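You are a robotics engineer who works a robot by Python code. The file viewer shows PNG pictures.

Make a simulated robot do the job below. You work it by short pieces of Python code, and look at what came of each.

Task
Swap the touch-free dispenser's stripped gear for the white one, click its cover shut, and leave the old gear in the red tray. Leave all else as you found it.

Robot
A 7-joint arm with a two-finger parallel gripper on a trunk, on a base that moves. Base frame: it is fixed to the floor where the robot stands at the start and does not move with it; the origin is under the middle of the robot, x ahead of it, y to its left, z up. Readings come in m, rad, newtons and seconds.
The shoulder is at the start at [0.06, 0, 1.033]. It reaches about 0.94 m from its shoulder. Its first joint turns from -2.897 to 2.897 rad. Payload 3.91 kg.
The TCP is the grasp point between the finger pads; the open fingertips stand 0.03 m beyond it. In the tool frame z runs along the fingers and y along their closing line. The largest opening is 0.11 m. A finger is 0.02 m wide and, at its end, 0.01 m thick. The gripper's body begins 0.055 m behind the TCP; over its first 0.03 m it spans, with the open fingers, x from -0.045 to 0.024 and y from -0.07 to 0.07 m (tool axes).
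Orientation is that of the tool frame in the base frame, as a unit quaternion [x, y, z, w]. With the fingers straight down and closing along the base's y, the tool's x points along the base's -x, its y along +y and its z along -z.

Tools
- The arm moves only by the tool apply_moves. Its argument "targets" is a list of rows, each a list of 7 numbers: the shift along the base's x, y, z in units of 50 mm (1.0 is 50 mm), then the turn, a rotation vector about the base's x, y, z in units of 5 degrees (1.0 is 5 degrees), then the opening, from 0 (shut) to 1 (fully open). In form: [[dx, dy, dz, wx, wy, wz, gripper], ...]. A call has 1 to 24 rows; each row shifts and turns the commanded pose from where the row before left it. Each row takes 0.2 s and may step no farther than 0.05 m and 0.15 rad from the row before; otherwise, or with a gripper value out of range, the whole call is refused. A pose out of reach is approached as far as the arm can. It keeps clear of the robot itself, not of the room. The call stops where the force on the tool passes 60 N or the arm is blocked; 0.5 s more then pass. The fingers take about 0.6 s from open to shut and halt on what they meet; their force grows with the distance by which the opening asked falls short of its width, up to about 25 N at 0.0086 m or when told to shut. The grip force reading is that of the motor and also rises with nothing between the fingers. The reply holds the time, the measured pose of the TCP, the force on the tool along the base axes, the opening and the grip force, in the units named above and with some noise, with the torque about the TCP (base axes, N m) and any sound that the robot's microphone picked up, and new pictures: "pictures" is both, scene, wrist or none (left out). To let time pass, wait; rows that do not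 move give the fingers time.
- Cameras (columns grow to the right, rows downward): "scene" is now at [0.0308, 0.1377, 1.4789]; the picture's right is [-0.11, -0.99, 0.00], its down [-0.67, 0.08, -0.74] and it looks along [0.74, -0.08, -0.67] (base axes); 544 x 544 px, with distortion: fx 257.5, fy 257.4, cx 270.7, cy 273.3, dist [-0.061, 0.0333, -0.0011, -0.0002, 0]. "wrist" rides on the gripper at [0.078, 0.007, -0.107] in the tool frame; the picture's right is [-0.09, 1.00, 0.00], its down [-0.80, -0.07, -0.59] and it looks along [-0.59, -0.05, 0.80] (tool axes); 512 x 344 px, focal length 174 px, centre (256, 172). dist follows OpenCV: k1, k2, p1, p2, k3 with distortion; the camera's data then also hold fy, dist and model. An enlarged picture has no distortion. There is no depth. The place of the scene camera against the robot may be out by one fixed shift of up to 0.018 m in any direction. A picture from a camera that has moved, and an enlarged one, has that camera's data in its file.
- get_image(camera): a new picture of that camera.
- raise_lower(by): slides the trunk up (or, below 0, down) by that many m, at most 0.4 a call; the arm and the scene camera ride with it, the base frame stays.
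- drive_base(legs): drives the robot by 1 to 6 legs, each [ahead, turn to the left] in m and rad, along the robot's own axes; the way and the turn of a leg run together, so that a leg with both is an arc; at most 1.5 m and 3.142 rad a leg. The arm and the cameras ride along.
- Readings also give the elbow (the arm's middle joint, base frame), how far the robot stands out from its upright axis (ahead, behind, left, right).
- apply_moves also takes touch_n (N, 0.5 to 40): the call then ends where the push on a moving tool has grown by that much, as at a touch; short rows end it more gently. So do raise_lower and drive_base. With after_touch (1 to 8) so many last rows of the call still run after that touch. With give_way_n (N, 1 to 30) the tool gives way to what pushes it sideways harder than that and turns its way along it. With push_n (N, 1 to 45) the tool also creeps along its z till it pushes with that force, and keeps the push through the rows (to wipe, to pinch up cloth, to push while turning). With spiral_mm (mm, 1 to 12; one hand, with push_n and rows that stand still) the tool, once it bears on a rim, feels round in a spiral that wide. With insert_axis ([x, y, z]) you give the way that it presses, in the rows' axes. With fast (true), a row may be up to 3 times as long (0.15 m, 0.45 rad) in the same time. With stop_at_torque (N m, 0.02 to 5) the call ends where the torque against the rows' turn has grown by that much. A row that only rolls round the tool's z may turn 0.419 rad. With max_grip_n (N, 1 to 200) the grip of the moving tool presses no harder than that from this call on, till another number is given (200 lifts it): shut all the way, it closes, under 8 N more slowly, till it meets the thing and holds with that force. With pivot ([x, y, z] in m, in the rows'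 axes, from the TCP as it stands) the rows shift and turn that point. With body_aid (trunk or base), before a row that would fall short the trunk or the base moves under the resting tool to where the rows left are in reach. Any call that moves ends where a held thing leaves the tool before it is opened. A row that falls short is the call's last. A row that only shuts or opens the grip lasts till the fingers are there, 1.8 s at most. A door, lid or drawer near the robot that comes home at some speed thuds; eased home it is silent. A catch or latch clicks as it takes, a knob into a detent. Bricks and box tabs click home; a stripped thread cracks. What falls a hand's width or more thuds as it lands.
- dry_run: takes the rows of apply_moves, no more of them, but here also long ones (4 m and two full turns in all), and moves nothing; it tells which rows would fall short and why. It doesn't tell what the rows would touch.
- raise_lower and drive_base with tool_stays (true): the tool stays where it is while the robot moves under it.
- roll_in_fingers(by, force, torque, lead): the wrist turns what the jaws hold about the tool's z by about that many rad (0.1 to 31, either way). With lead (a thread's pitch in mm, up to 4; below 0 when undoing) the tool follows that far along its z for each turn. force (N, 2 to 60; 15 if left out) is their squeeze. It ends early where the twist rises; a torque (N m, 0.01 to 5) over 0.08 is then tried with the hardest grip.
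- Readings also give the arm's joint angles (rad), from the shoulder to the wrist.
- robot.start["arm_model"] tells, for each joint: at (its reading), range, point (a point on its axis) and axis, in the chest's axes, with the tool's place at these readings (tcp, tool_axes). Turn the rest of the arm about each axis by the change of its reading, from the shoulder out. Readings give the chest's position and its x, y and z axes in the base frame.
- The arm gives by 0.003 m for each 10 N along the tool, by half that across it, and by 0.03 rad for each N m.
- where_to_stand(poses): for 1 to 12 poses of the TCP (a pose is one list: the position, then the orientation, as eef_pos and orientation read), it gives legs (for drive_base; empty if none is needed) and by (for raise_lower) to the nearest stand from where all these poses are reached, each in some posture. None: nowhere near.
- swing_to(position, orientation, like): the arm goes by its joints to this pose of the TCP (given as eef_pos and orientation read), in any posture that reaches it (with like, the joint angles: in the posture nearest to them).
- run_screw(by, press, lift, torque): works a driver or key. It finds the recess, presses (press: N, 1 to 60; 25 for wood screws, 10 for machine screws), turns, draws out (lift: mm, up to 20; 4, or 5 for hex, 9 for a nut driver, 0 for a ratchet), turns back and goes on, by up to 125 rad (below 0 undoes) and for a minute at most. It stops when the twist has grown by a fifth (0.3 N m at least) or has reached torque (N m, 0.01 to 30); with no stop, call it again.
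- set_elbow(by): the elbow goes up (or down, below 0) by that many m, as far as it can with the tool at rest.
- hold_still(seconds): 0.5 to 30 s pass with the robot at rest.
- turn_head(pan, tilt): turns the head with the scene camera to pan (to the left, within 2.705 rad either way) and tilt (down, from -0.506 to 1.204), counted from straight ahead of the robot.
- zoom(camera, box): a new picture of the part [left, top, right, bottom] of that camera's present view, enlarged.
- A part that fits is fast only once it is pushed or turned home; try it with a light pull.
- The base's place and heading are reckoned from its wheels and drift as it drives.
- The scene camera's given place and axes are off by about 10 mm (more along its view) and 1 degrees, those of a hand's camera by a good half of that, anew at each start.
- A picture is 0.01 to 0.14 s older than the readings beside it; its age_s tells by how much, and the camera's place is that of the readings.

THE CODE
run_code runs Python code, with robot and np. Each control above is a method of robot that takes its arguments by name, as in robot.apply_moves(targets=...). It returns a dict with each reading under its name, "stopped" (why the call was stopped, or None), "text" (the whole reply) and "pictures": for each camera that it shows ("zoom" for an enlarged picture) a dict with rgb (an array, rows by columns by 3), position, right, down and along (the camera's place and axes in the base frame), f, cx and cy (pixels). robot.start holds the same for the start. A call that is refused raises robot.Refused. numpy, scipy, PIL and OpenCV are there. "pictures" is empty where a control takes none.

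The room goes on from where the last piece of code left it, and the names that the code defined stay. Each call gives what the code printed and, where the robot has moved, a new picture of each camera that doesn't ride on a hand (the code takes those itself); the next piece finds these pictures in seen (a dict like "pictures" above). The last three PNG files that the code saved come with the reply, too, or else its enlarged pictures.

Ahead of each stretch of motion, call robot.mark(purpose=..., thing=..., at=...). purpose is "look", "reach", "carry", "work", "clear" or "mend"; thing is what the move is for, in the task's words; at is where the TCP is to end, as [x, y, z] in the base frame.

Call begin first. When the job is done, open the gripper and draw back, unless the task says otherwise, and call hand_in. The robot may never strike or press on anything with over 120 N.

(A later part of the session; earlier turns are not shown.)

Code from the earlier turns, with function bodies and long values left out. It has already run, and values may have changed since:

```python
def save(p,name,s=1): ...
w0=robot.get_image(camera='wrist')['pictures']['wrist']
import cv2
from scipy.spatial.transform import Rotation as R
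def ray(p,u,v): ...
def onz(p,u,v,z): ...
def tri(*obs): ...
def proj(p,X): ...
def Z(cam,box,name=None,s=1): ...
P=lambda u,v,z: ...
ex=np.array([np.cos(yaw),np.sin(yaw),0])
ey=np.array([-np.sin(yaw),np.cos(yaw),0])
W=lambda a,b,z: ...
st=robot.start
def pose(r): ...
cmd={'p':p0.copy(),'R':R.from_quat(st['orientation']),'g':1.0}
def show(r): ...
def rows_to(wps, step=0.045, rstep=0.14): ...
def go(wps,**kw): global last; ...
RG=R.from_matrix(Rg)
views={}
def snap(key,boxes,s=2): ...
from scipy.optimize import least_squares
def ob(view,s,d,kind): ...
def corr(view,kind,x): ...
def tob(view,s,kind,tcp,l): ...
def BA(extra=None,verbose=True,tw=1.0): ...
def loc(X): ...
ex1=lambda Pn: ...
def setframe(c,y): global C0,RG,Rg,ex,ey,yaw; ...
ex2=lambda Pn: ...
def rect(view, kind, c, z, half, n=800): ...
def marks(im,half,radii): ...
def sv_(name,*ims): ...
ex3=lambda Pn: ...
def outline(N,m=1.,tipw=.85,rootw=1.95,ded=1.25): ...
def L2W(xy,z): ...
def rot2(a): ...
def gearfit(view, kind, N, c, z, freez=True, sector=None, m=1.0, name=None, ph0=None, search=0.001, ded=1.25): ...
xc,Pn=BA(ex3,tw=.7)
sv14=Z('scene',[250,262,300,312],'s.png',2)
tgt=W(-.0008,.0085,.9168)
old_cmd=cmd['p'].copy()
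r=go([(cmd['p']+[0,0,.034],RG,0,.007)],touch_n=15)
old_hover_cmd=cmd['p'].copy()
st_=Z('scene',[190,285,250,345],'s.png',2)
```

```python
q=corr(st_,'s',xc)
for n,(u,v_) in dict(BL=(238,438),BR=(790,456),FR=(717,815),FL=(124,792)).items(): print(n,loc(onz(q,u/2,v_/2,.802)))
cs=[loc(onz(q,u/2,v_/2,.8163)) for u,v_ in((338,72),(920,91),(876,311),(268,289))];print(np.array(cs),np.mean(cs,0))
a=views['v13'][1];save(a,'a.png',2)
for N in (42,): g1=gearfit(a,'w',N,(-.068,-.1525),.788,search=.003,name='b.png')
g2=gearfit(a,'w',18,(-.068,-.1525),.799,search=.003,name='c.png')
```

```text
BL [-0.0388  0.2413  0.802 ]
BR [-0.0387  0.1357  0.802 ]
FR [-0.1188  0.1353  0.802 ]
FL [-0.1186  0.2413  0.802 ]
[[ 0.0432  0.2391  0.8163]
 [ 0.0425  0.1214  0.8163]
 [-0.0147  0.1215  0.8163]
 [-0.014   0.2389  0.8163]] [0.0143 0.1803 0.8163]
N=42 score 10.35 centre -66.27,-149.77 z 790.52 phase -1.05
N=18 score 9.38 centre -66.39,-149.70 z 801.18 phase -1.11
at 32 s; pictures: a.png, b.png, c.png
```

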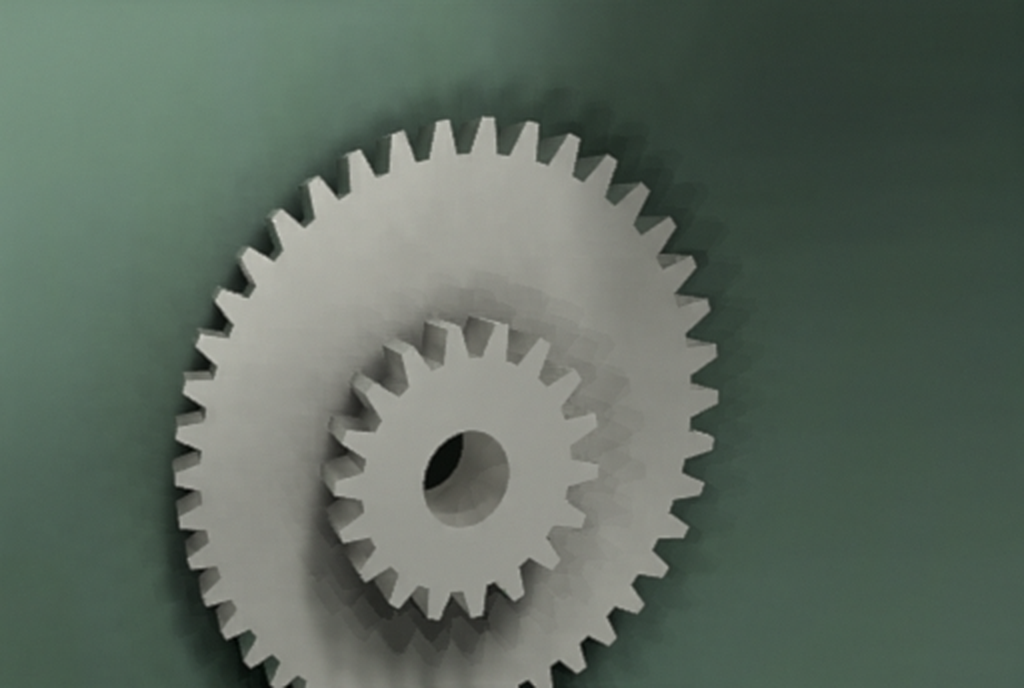

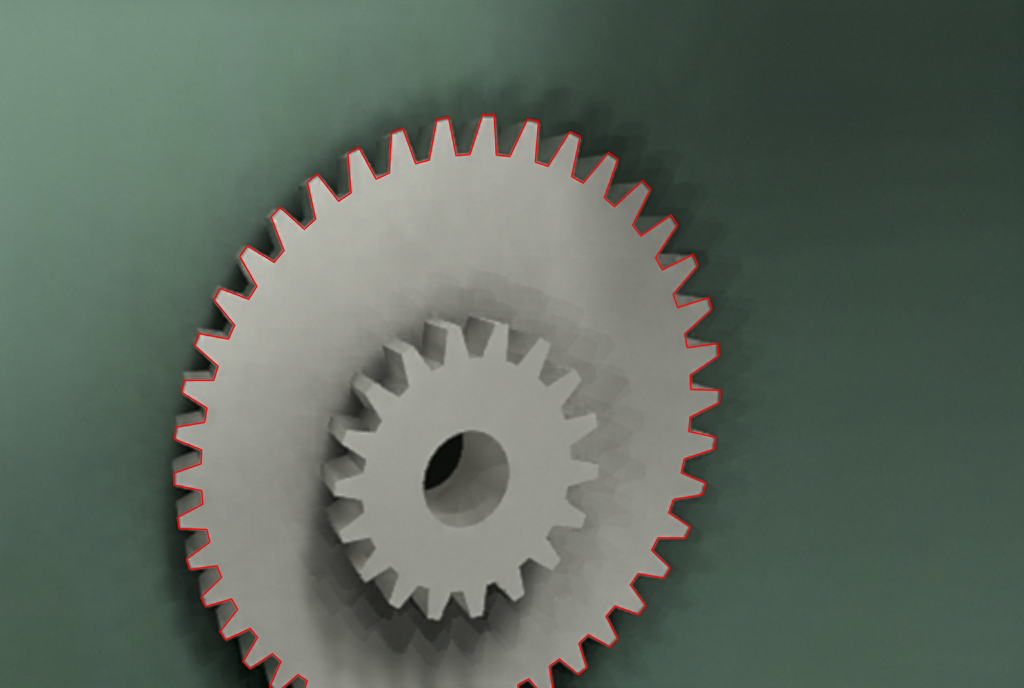

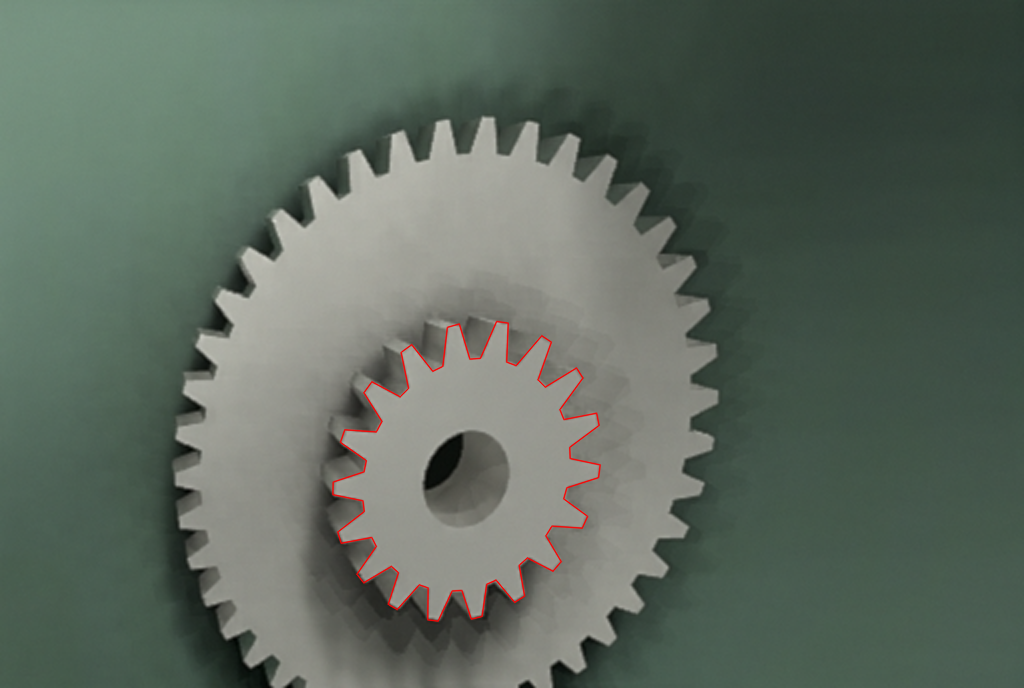

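```python
Rz=lambda d:R.from_rotvec([0,0,np.radians(d)])*RG
r=go([(W(-.018,.05,.955),Rz(15),0),(W(-.06,.145,.935),Rz(39),0),(W(-.079,.188,.875),Rz(55),0),(W(-.079,.188,.828),Rz(60),0)])
r=go([(W(-.079,.188,.804),None,0,.004)],touch_n=3)
v=snap('v17',[[130,50,390,224]],2)
```

```text
t 34.6 stopped None
 pos [0.5718 0.2739 0.8271] local [-0.0788  0.1883  0.8271] rot err deg [-0.0773  0.0919 60.0796]
 F [-0.9  0.2 -0.7] T [0.04, -0.03, 0.03] w 0.0403 gf 24.8
 | joint angles: [-0.454, 0.846, 0.058, 1.522, -0.063, 0.777, 1.232]
 | joints allow a turn about the tool's z of: [2.443, -4.887]
t 36.1 stopped stopped in row 5: the force on the tool changed by as much as was asked; the commanded pose now lies on the row's line, as far along as the tool got
 pos [0.5734 0.2726 0.8143] local [-0.077   0.1873  0.8143] rot err deg [ 0.0146  0.1691 59.9719]
 F [ 0.  -0.5  1. ] T [0.03, 0.01, -0.02] w 0.0403 gf 25.4
 | joint angles: [-0.456, 0.867, 0.054, 1.522, -0.063, 0.754, 1.232]
 | joints allow a turn about the tool's z of: [2.443, -4.887]
 | stopped in row 5: the force on the tool changed by as much as was asked; the commanded pose now lies on the row's line, as far along as the tool got
at 36 s; pictures: scene, v17_0.png
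```

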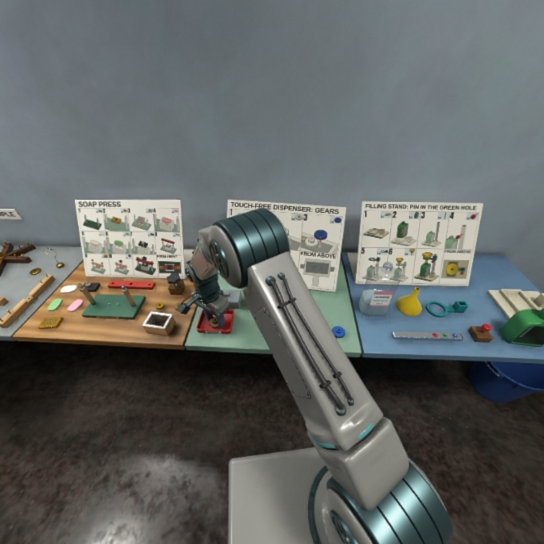

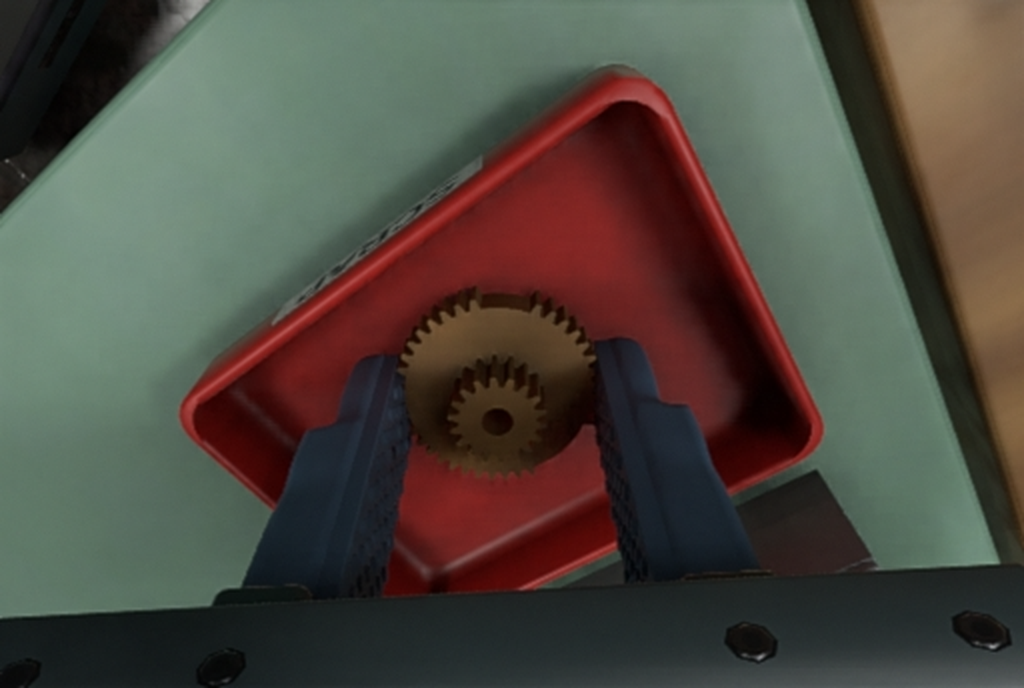

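```python
robot.mark(purpose='clear',thing='stripped gear',at=list(W(-.078,.187,.87)))
r=go([(cmd['p'],None,.47)])
robot.mark(purpose='reach',thing='white gear',at=list(W(-.066,-.15,.8115)))
r=go([(W(-.078,.187,.857),Rz(60),.47),(W(-.076,.15,.925),Rz(46),.5),(W(-.073,.06,.95),Rz(30),.53),(W(-.07,-.06,.945),Rz(10),.54),(W(-.067,-.135,.91),Rz(-1.1),.54),(W(-.0665,-.1502,.868),Rz(-1.1),.54),(W(-.0665,-.1502,.828),Rz(-1.1),.54)])
r=go([(W(-.0665,-.1502,.812),None,.54,.006)],touch_n=3)
v=snap('v18',[[205,118,305,185]],2)
g1=gearfit(v[0],'w',18,(-.0663,-.1498),.801,search=.002,name='b.png')
def intool(view,g):
    # gear centre and phase in the hand's frame, by the camera's own data
    Rc=np.c_[view['right'],view['down'],view['along']];Rn=np.c_[w0['right'],w0['down'],w0['along']]
    Rt=Rc@Rn.T@pose(st)[1];pt=view['position']-Rt@(pose(st)[1].T@(w0['position']-pose(st)[0]))
    X=Rt.T@(L2W(g[:2],g[2])[0]-pt);yw=np.degrees(np.arctan2(Rt[:,1]@ey,Rt[:,1]@ex))
    return X*1e3,g[3]-yw
print('white',intool(v[0],g1))
g0=gearfit(views['v15'][0],'w',18,(0,.008),.907,search=.002,ph0=10);print('old',intool(views['v15'][0],g0))
```

```text
t 36.7 stopped None
 pos [0.5735 0.2728 0.8143] local [-0.0769  0.1875  0.8143] rot err deg [ 0.0146  0.1691 59.9719]
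 F [-0.3  0.   0.6] T [0.01, -0.02, 0.0] w 0.0511 gf 0.0
 | mean force: [0.17, -0.15, 0.54]
 | joint angles: [-0.456, 0.867, 0.054, 1.522, -0.063, 0.754, 1.232]
 | joints allow a turn about the tool's z of: [2.443, -4.887]
t 39.8 stopped None
 pos [ 0.5271 -0.0602  0.8284] local [-0.0657 -0.1485  0.8284] rot err deg [-0.1476  0.1755 -1.1114]
 F [ 0.5  0.6 -0.1] T [-0.01, -0.02, 0.02] w 0.0583 gf 0.1
 | joint angles: [-0.044, 0.653, -0.215, 1.957, 0.241, 0.557, 1.428]
 | joints allow a turn about the tool's z of: [2.269, -5.585]
t 40.9 stopped None
 pos [ 0.5257 -0.0602  0.8127] local [-0.067  -0.1488  0.8127] rot err deg [-0.2352  0.1016 -0.8616]
 F [-0.3  0.2  0.3] T [0.0, 0.01, 0.01] w 0.0583 gf 0.2
 | joint angles: [-0.033, 0.684, -0.202, 1.962, 0.251, 0.518, 1.415]
 | joints allow a turn about the tool's z of: [2.269, -5.585]
N=18 score 9.28 centre -66.63,-149.13 z 800.95 phase -1.03
white (array([ 0.3304,  1.3358, 11.6842]), np.float64(-0.10051949840496033))
N=18 score 7.19 centre 0.27,10.19 z 907.85 phase 9.72
old (array([ 4.4552, -0.2964,  8.5704]), np.float64(9.642412028642891))
at 41 s; pictures: scene, v18_0.png, b.png
```

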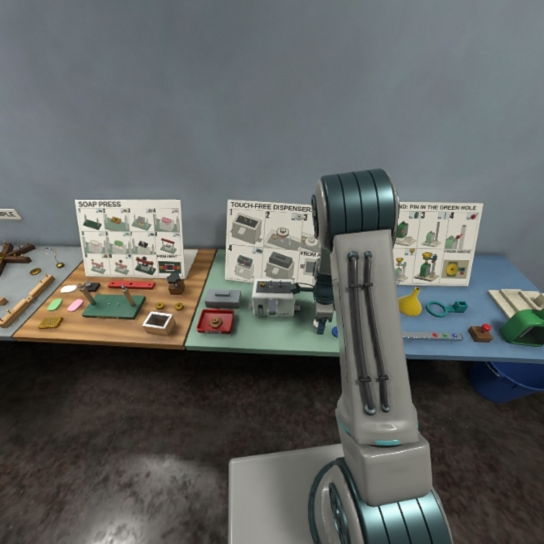

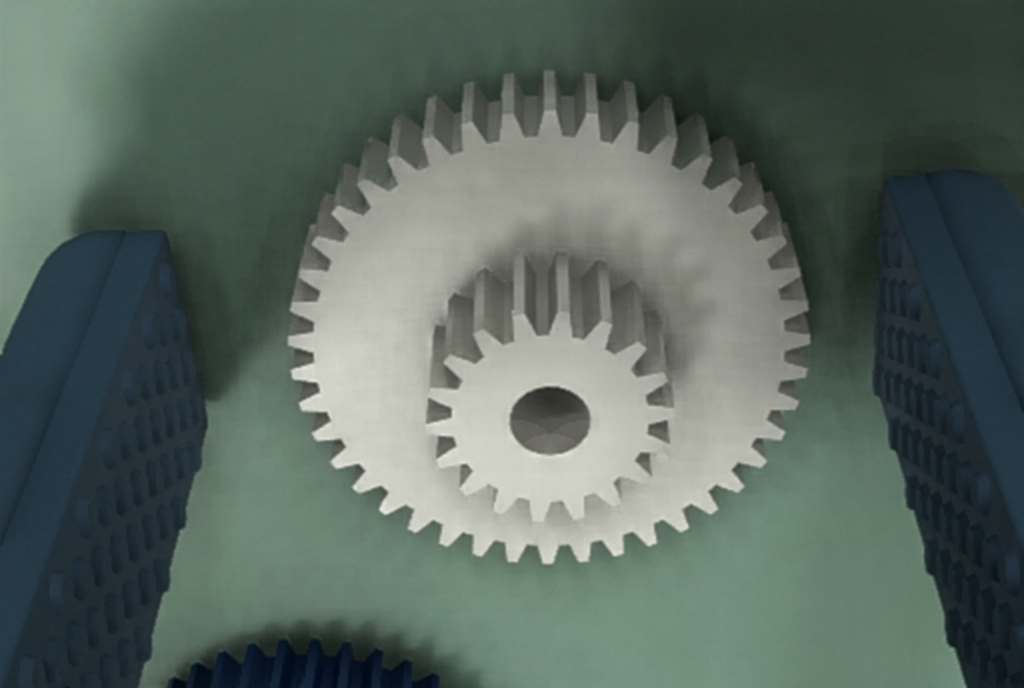

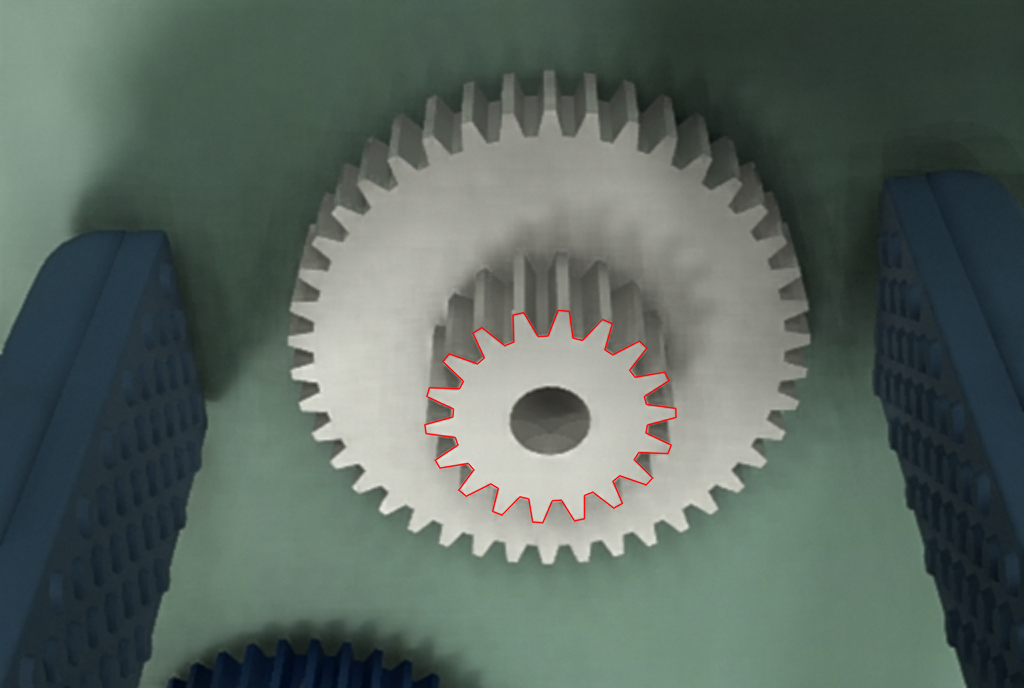

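```python
tgt=W(-.0652,-.1522,.811)
r=go([(tgt,None,.48),(tgt,None,.45),(tgt,None,.43),(tgt,None,0)])
white_grip=r
v=snap('v19',[[205,118,305,185]],2)
g1=gearfit(v[0],'w',18,(-.0663,-.1498),.801,search=.002,ph0=-1)
print('white',intool(v[0],g1))
```

```text
t 42.6 stopped None
 pos [ 0.5268 -0.0634  0.8103] local [-0.0654 -0.1517  0.8103] rot err deg [-0.2352  0.1016 -0.8616]
 F [ 0.7 -0.1  0.5] T [-0.01, 0.0, -0.02] w 0.0401 gf 24.4
 | mean force: [-0.01, 0.18, 0.19]
 | joint angles: [-0.026, 0.691, -0.201, 1.955, 0.253, 0.52, 1.41]
 | joints allow a turn about the tool's z of: [2.269, -5.585]
N=18 score 8.26 centre -66.09,-148.88 z 801.50 phase -0.70
white (array([ 2.5803, -0.0912, 10.1977]), np.float64(0.2634594242862708))
at 43 s; pictures: scene, v19_0.png
```

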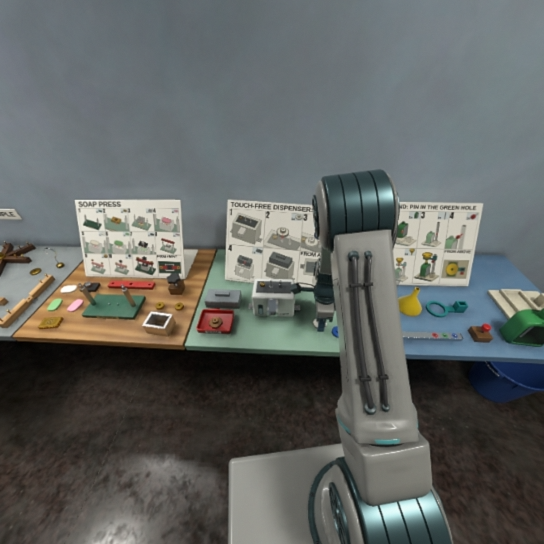

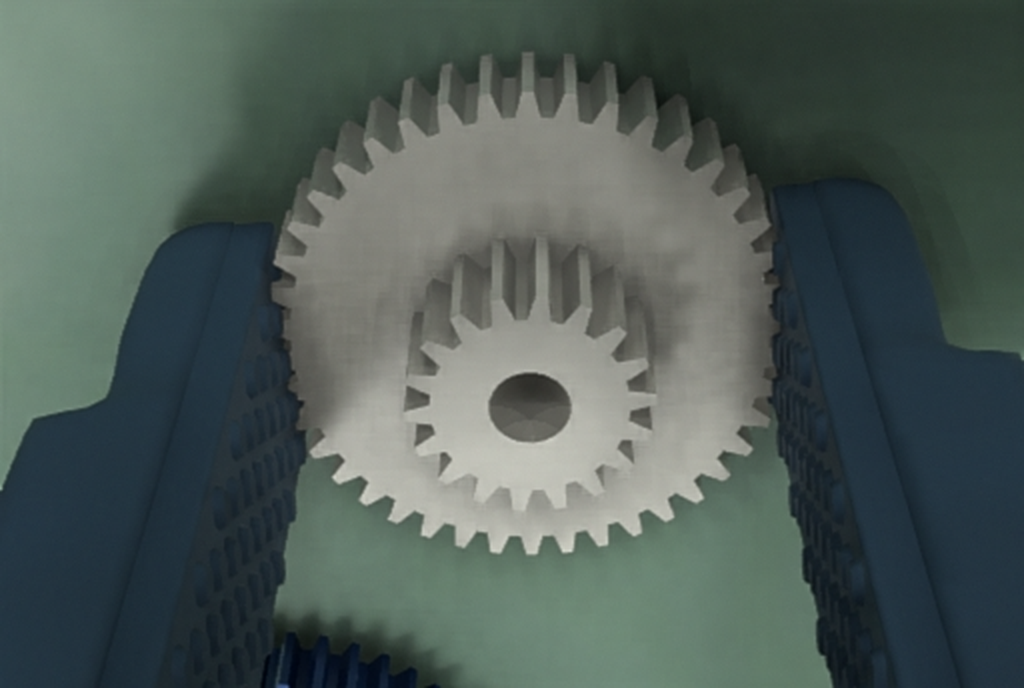

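```python
robot.mark(purpose='carry',thing='white gear',at=list(W(.0005,.009,.916)))
r=go([(W(-.065,-.152,.853),None,0),(W(-.052,-.125,.93),Rz(-.7),0),(W(-.018,-.045,.963),Rz(-.4),0),(W(-.001,.004,.962),Rz(-.3),0),(W(0,.0093,.955),Rz(-.3),0),(W(0,.0093,.947),Rz(-.3),0,.005)])
v=snap('v20',[[205,118,305,185],[160,50,360,184],[205,60,305,127]],2)
sv20=Z('scene',[250,262,300,312],'s.png',2)
```

```text
t 45.2 stopped None
 pos [0.6183 0.0851 0.9481] local [-0.0007  0.0102  0.9481] rot err deg [-0.1615  0.0139 -0.5389]
 F [ 0.1 -0.2  0.5] T [-0.04, 0.0, -0.02] w 0.0401 gf 25.3
 | joint angles: [-0.304, 0.635, -0.222, 1.541, 0.152, 0.983, 1.791]
 | joints allow a turn about the tool's z of: [1.745, -5.585]
at 45 s; pictures: scene, v20_1.png, v20_2.png, s.png
```

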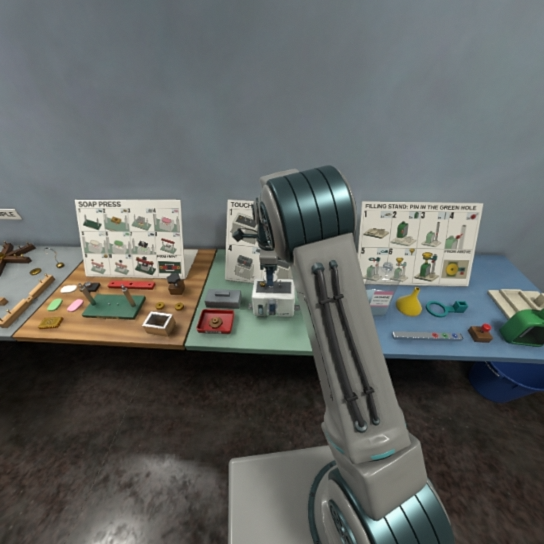

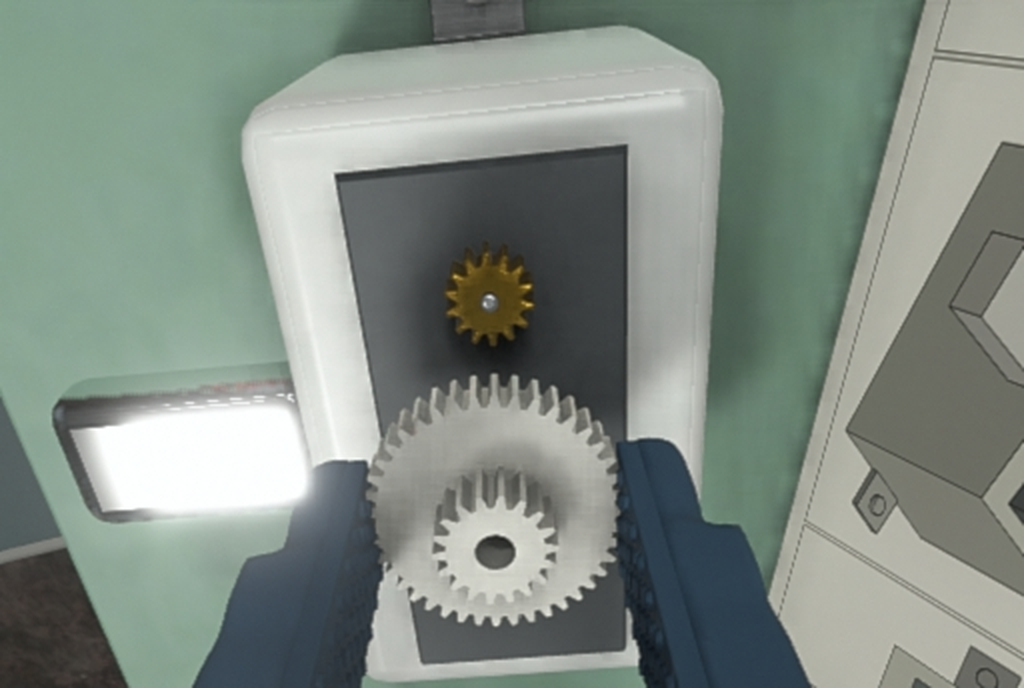

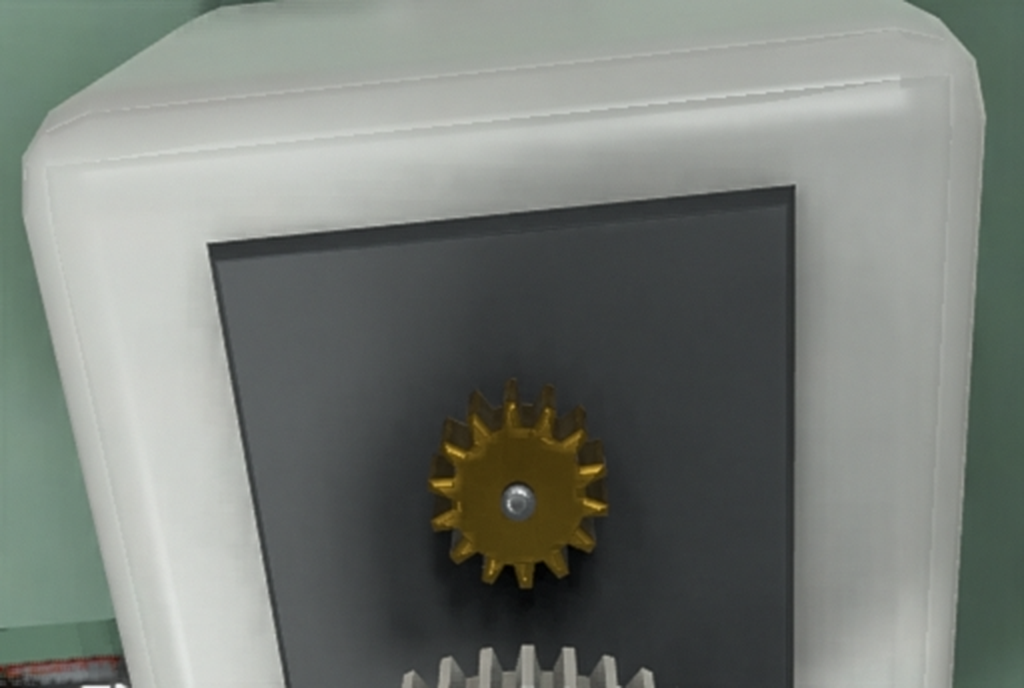

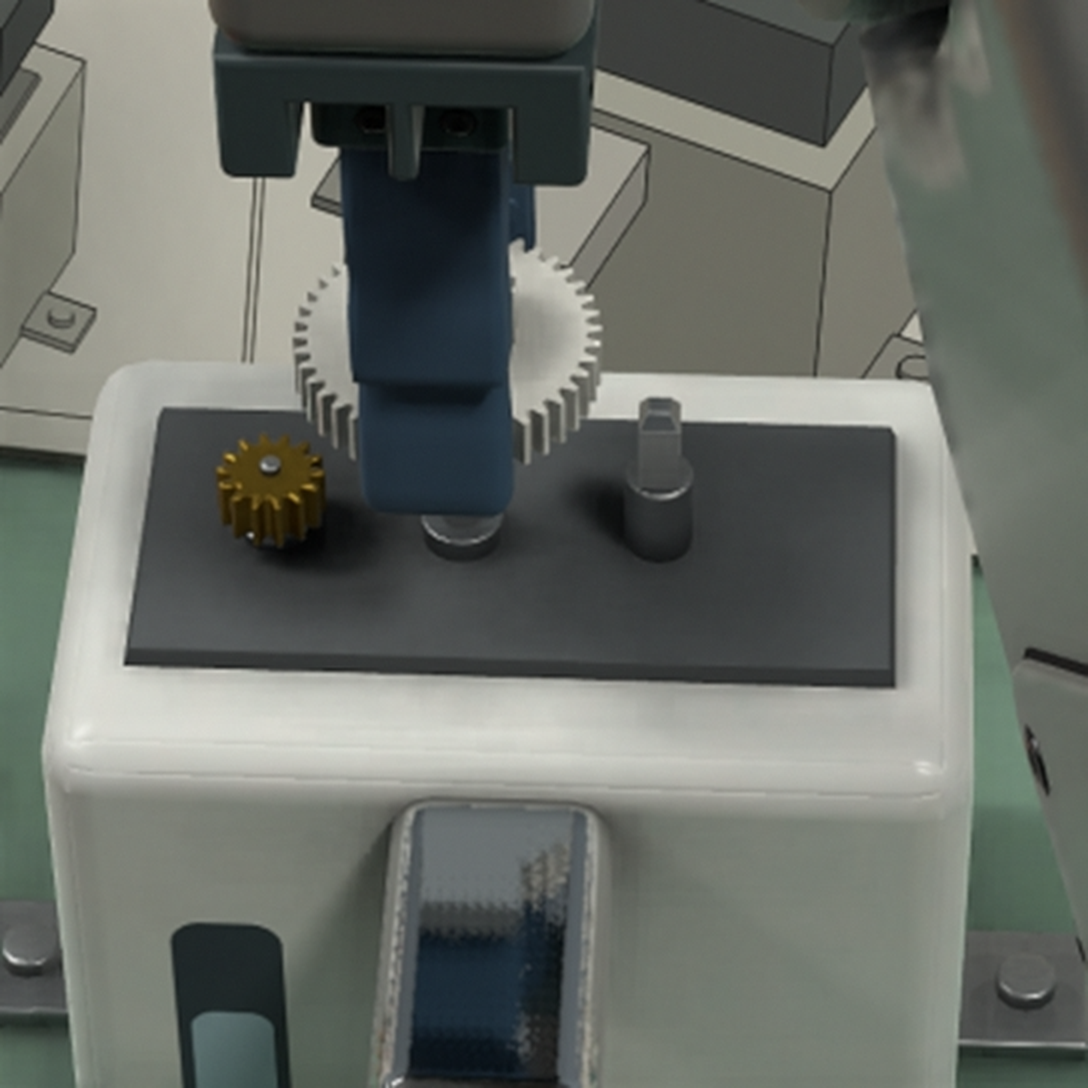

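```python
SO={} # station -> list of (view,u,v,name)
def so_(k,i,d):
    for n,(u,v_) in d.items(): SO.setdefault(k,[]).append((views[k][i],u/2,v_/2,n))
so_('v8',0,dict(FLb=(251,57),BLb=(587,27),brass=(427,205)));so_('v8',1,dict(pin=(355,390)));so_('v8',2,dict(FR=(315,553),BR=(746,523),sq=(507,356)))
so_('v9',0,dict(FR=(311,516),BR=(799,486),sq=(527,351)));so_('v9',1,dict(pin=(464,351)))
so_('v10',1,dict(brass=(441,31),pin=(463,379),sq=(484,624)));so_('v10',0,dict(pin=(494,37),sq=(525,385),FR=(312,542)))
so_('v14',1,dict(FLb=(288,87),BLb=(641,57),brass=(472,244),pin=(486,464),sq=(501,604),FR=(397,642),BR=(629,629)))
so_('v15',1,dict(FLb=(294,90),BLb=(647,60),brass=(478,246),pin=(492,467),sq=(507,607),FR=(402,645),BR=(633,631)));so_('v15',0,dict(pin=(524,445)));so_('v15',2,dict(brass=(495,343),FLb=(125,25)))
so_('v16',1,dict(FLb=(329,158),BLb=(619,133),brass=(480,287),FR=(412,651),BR=(615,638)));so_('v16',2,dict(FLb=(195,213),BLb=(777,162),brass=(500,471)))
so_('v20',1,dict(FLb=(335,173),BLb=(628,145),brass=(489,302),FR=(421,664),BR=(625,650)));so_('v20',2,dict(FLb=(207,243),BLb=(796,185),brass=(518,502)))
_Rn=np.c_[w0['right'],w0['down'],w0['along']];_ct=pose(st)[1].T@(w0['position']-pose(st)[0]);_Rct=pose(st)[1].T@_Rn
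def toolpose(view):
    Rt=np.c_[view['right'],view['down'],view['along']]@_Rct.T
    Rt=R.from_matrix(Rt).as_matrix();return view['position']-Rt@_ct,Rt
def camof(view,d,cx_):
    p,Rt=toolpose(view);Rt=R.from_rotvec(d[3:]).as_matrix()@Rt;p=p+d[:3]
    Rc=Rt@R.from_rotvec(cx_[3:6]).as_matrix()@_Rct
    return dict(position=p+Rt@(_ct+cx_[:3]),right=Rc[:,0],down=Rc[:,1],along=Rc[:,2],f=view['f'],cx=view['cx'],cy=view['cy']),p,Rt
def SFM(verbose=True):
    ks=list(SO);ns=['FLb','BLb','FR','BR','brass','pin','sq']
    X0=np.array([W(-.026,.056,.88),W(.026,.056,.88),W(-.026,-.056,.883),W(.026,-.056,.883),W(0,.0355,.897),W(0,.007,.912),W(0,-.022,.91)])
    def res(x):
        D=x[:6*len(ks)].reshape(-1,6);Pn=dict(zip(ns,x[6*len(ks):-6].reshape(-1,3)));cx_=x[-6:];out=[]
        for k,d in zip(ks,D):
            for vw,u,v_,n in SO[k]:
                out+=list((proj(camof(vw,d,cx_)[0],Pn[n])[0]-[u,v_])/.6)
        for d in D: out+=list(d[:3]/.0007)+list(d[3:]/.002)
        out+=list((cx_[:3]-[-.0026,-.0004,0])/.001)+list((cx_[3:]-[.008,-.005,-.007])/.005)
        L={n:loc(Pn[n]) for n in ns}
        out+=[(L['FLb'][2]-L['BLb'][2])/.0001,(L['FR'][2]-L['BR'][2])/.0001,(L['FR'][2]-L['FLb'][2]-.003)/.0003]
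        return np.array(out)
    s_=least_squares(res,np.r_[np.zeros(6*len(ks)),X0.ravel(),xc[:6]],x_scale=.001)
    x=s_.x;D=x[:6*len(ks)].reshape(-1,6);Pn=dict(zip(ns,x[6*len(ks):-6].reshape(-1,3)));cx_=x[-6:]
    T={k:camof(SO[k][0][0],d,cx_)[1:] for k,d in zip(ks,D)}
    if verbose:
        nob=sum(len(SO[k]) for k in ks);print('cost',s_.cost,'rms px',np.sqrt(np.mean(s_.fun[:2*nob]**2))*.6,'cam',cx_)
        for n in ns: print(n,loc(Pn[n])*1e3)
        for k in ks:
            p,Rt=T[k];print(k,'tips',loc(p+Rt[:,2]*.03)*1e3,'read',loc(views[k][0]['tcp'][0])*1e3,'rot',np.degrees((R.from_matrix(Rt)*RG.inv()).as_rotvec()))
    return T,Pn,cx_
T,PS,cxs=SFM()
g1=gearfit(views['v20'][0],'w',18,(0,.01),.938,search=.002,ph0=0);print('white',intool(views['v20'][0],g1))
print(loc(cmd['p']),loc(old_cmd),loc(old_hover_cmd))
```

```text
cost 25.832675125855577 rms px 0.31924962423809966 cam [-0.0026 -0.0004 -0.      0.007  -0.0021 -0.0091]
FLb [-26.4008  56.8324 876.7548]
BLb [ 26.5459  56.8578 876.7538]
FR [-25.5933 -56.2261 879.6937]
BR [ 26.2386 -55.9446 879.688 ]
brass [  0.0865  36.6959 893.893 ]
pin [  0.0492   8.0271 909.0724]
sq [  0.108  -21.5041 907.9112]
v8 tips [  0.8    -17.0252 968.0096] read [  1.0581 -15.4467 995.7   ] rot [ 0.1627 -0.1813  0.2519]
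v9 tips [  0.1932 -23.9397 898.9219] read [ -0.5634 -23.6449 929.1   ] rot [ 0.1756 -0.2075  0.2663]
v10 tips [  0.4349 -21.8475 897.1873] read [ -0.6825 -20.6207 925.8   ] rot [ 0.1686 -0.0677  0.1784]
v14 tips [  1.2235   5.6164 887.4469] read [  1.2698   6.7162 916.6   ] rot [ 0.0344 -0.1217  0.1171]
v15 tips [  0.3196   5.976  886.8356] read [  0.8845   7.7658 915.4   ] rot [-0.0866 -0.0164  0.043 ]
v16 tips [  0.6414   6.9252 922.3413] read [  0.3536   8.4856 950.5   ] rot [-0.0481 -0.0788  0.0699]
v20 tips [ -1.1176   8.8697 919.0681] read [ -0.6611  10.2378 948.1   ] rot [-0.3501 -0.0651 -0.4681]
N=18 score 9.74 centre -1.63,10.32 z 939.55 phase -0.29
white (array([ 2.6794, -0.0928, 10.0721]), np.float64(0.2300943186268214))
[-0.      0.0093  0.947 ] [-0.0008  0.0085  0.9168] [-0.0008  0.0085  0.9508]
at 45 s; pictures: none, as the robot has not moved
```

```python
robot.mark(purpose='work',thing='white gear',at=list(W(.0007,.0078,.9155)))
r=go([(W(.0008,.0077,.9445),Rz(-.1),0),(W(.0008,.0077,.9435),Rz(-.1),0),(W(.0006,.0079,.911),Rz(-.1),0,.003)],touch_n=5)
v=snap('v21',[[205,118,305,185],[160,70,360,204],[205,85,305,152]],2)
sv21=Z('scene',[250,262,300,312],'s.png',2)
```

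```text
t 48.3 stopped stopped in row 13: the force on the tool changed by as much as was asked; the commanded pose now lies on the row's line, as far along as the tool got
 pos [0.6186 0.0827 0.918 ] local [0.     0.0079 0.918 ] rot err deg [-0.3368 -0.1336 -0.1281]
 F [0.3 0.2 1.3] T [0.0, -0.04, 0.01] w 0.0401 gf 25.1
 | joint angles: [-0.297, 0.677, -0.215, 1.562, 0.164, 0.92, 1.772]
 | joints allow a turn about the tool's z of: [1.745, -5.585]
 | stopped in row 13: the force on the tool changed by as much as was asked; the commanded pose now lies on the row's line, as far along as the tool got
at 48 s; pictures: scene, v21_1.png, v21_2.png, s.png
```

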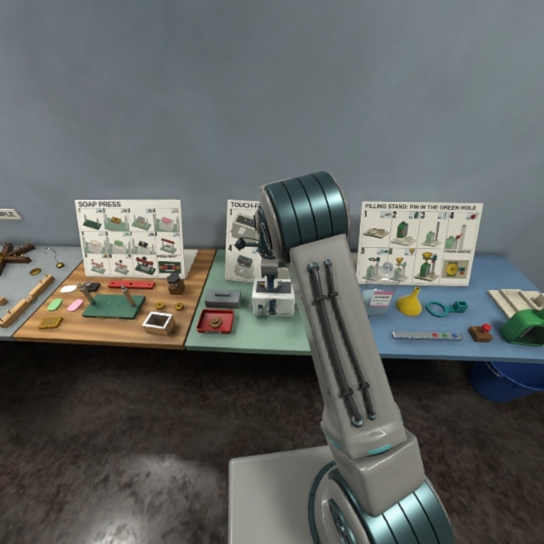

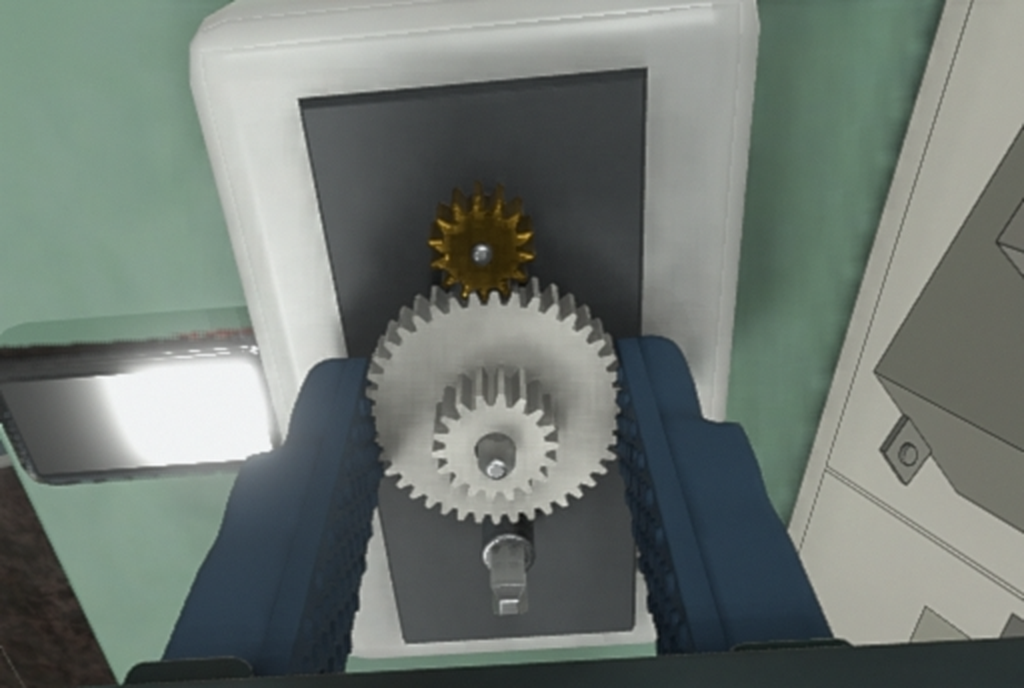

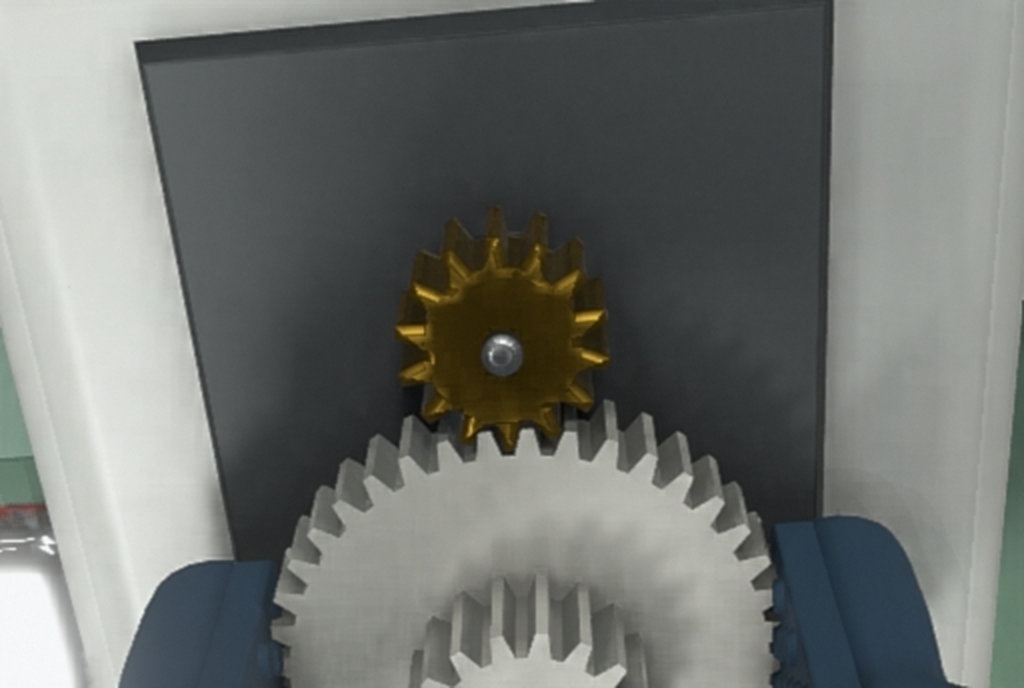

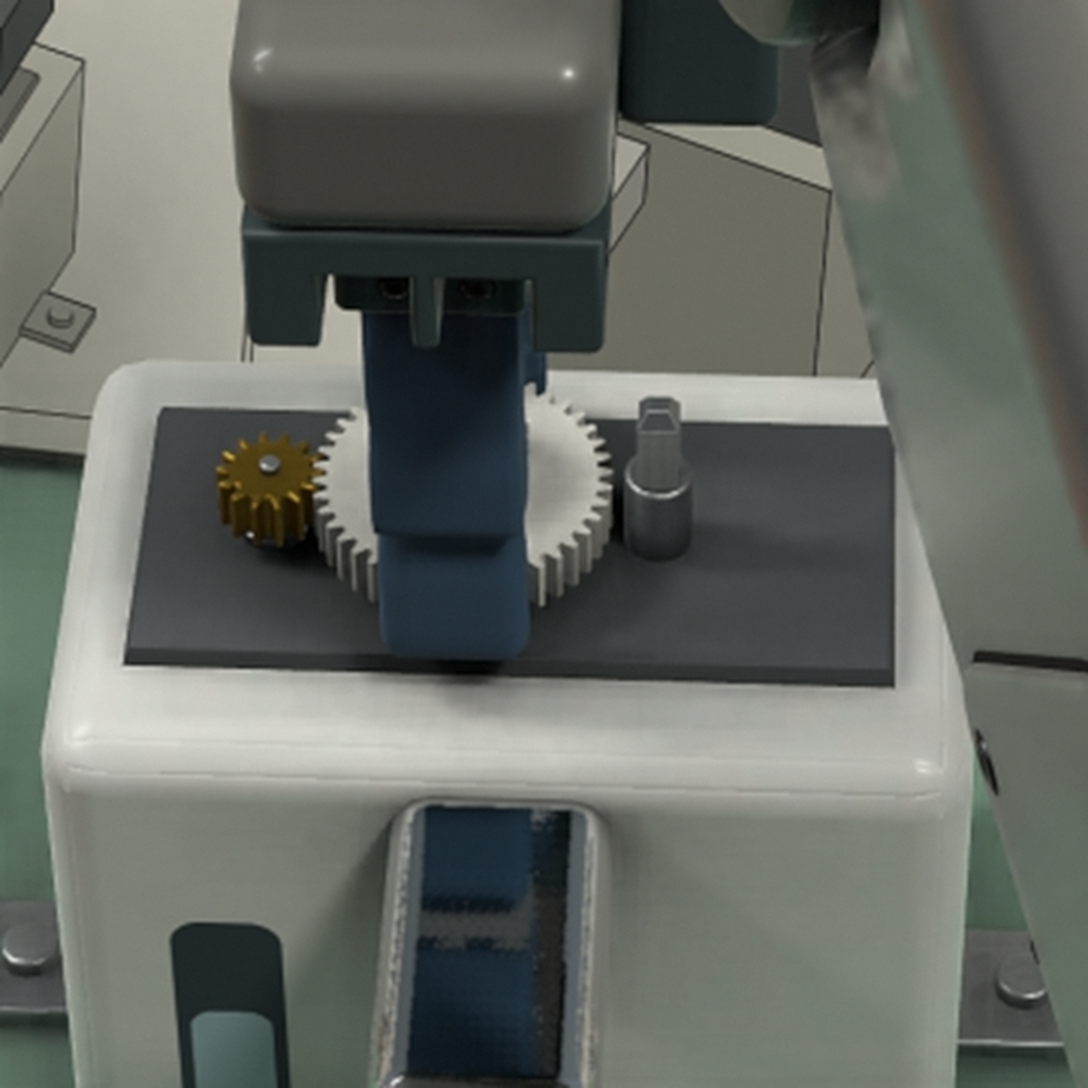

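```python
robot.mark(purpose='clear',thing='white gear',at=list(W(0,.008,.96)))
r=go([(cmd['p'],None,.52)])
v=snap('v22',[[205,118,305,185]],2)
sv22=Z('scene',[250,262,300,312])
cr=lambda im:cv2.resize(im[150:310,130:380],None,fx=3,fy=3,interpolation=cv2.INTER_CUBIC)
sv_('a.png',cr(sv14['rgb']),cr(sv22['rgb']))
cr2=lambda im:cv2.resize(im[130:280,180:340],None,fx=4,fy=4,interpolation=cv2.INTER_CUBIC)
sv_('b.png',cr2(views['v15'][0]['rgb']),cr2(v[0]['rgb']))
```

```text
t 48.9 stopped None
 pos [0.6187 0.0825 0.9172] local [0.0002 0.0077 0.9172] rot err deg [-0.3368 -0.1336 -0.1281]
 F [-0.2  0.5  0.1] T [-0.01, 0.03, 0.01] w 0.0565 gf 0.2
 | mean force: [0.03, 0.49, 0.61]
 | joint angles: [-0.295, 0.677, -0.215, 1.564, 0.164, 0.92, 1.77]
 | joints allow a turn about the tool's z of: [1.745, -5.585]
at 49 s; pictures: scene, v22_0.png, a.png, b.png
```

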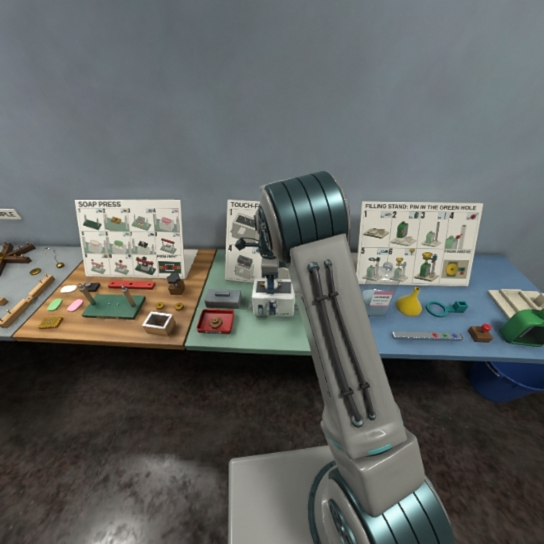

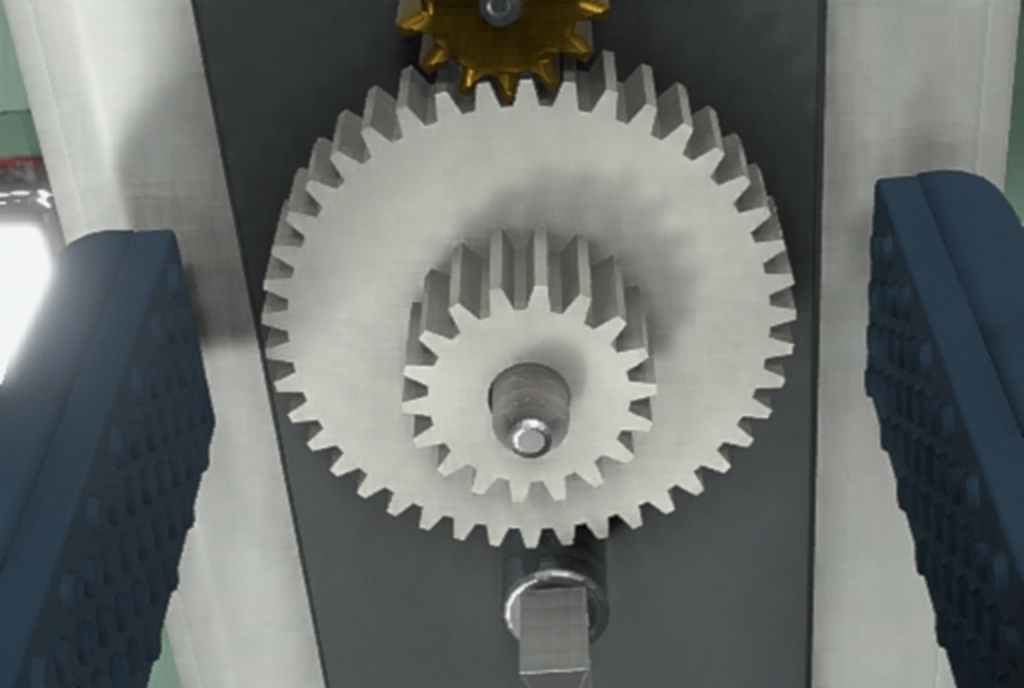

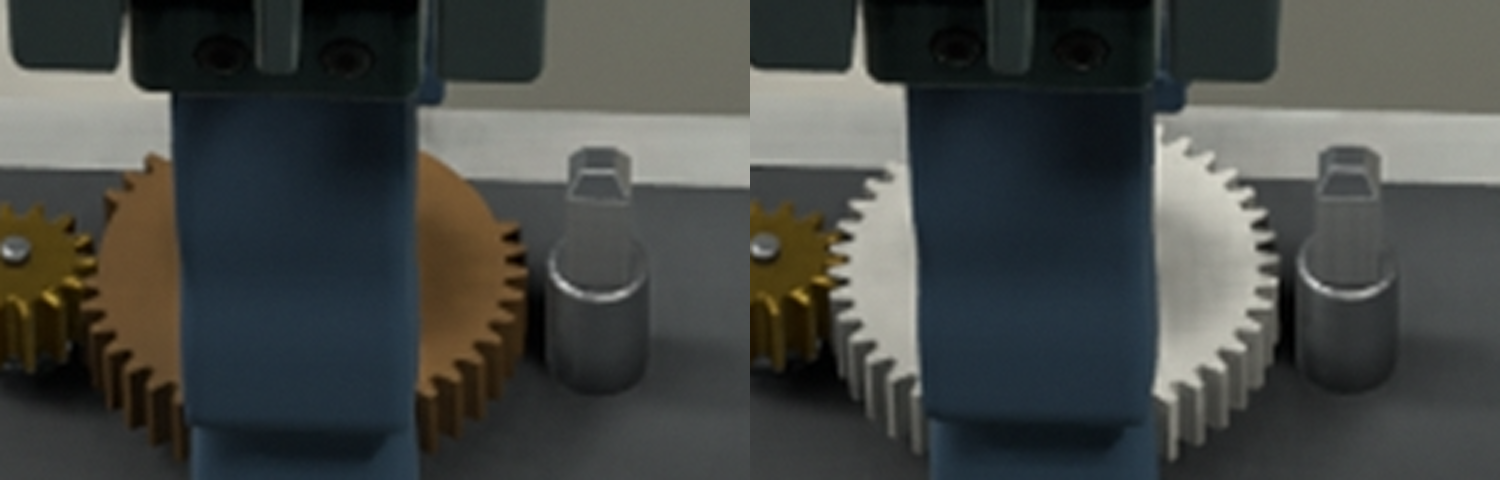

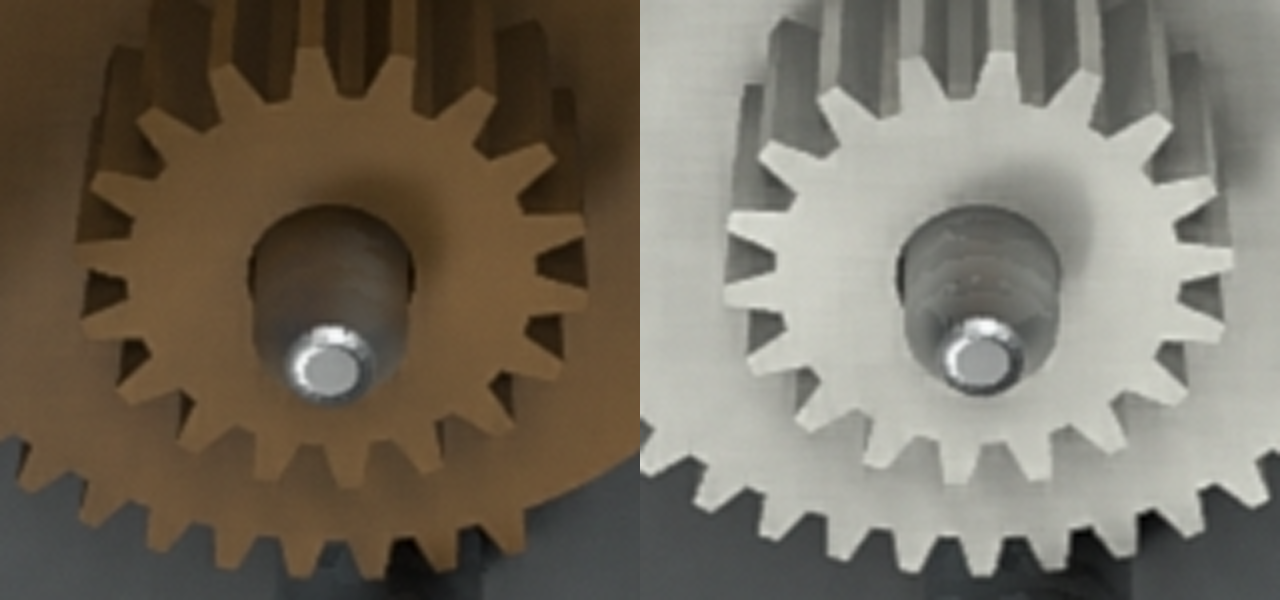

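```python
def shift(a_,b_,box):
    x0,y0,x1,y1=box;A=cv2.cvtColor(a_[y0:y1,x0:x1],cv2.COLOR_RGB2GRAY).astype(np.float32);B=cv2.cvtColor(b_[y0:y1,x0:x1],cv2.COLOR_RGB2GRAY).astype(np.float32)
    M=np.eye(2,3,dtype=np.float32);cc_,M=cv2.findTransformECC(A,B,M,cv2.MOTION_TRANSLATION,(3,100,1e-5),None,3);return M[:,2],cc_
print('scene shift',shift(sv14['rgb'],sv22['rgb'],(320,190,460,350)))
secS=lambda a:((a>55)&(a<125))|((a>235)&(a<300))
for nm,vw,sc_,ph in(('old',views['v14'][0],sv14,(4.28,10)),('white',views['v22'][0],sv22,(0,0))):
    print(nm)
    tip={'old':(511,439),'white':(531,440)}[nm]
    print(' pin tip',loc(onz(corr(vw,'w',xc),tip[0]/2,tip[1]/2,.9125))*1e3)
    gearfit(vw,'w',18,(0,.0085),.907,freez=False,ph0=ph[1],search=.002)
    gearfit(vw,'w',42,(0,.0085),.8965,freez=False,ph0=ph[0],search=.002,name=nm+'_w.png')
    gearfit(sc_,'s',42,(0,.0075),.894,freez=False,ph0=ph[0],search=.002,sector=secS,name=nm+'_s.png')
```

```text
scene shift (array([-0.6003, -0.7302], dtype=float32), 0.9730931054583208)
old
 pin tip [ -0.4616   8.9986 912.5   ]
N=18 score 7.45 centre -0.20,9.69 z 907.00 phase 9.98
N=42 score 5.76 centre -0.24,9.49 z 896.50 phase 4.25
N=42 score 5.37 centre 0.51,8.59 z 894.00 phase -4.27
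white
 pin tip [ -0.4677   9.6832 912.5   ]
N=18 score 10.21 centre -0.62,9.97 z 907.00 phase 0.34
N=42 score 11.29 centre -0.69,9.71 z 896.50 phase 0.29
N=42 score 8.30 centre 0.33,8.23 z 894.00 phase 0.25
at 49 s; pictures: old_s.png, white_w.png, white_s.png
```

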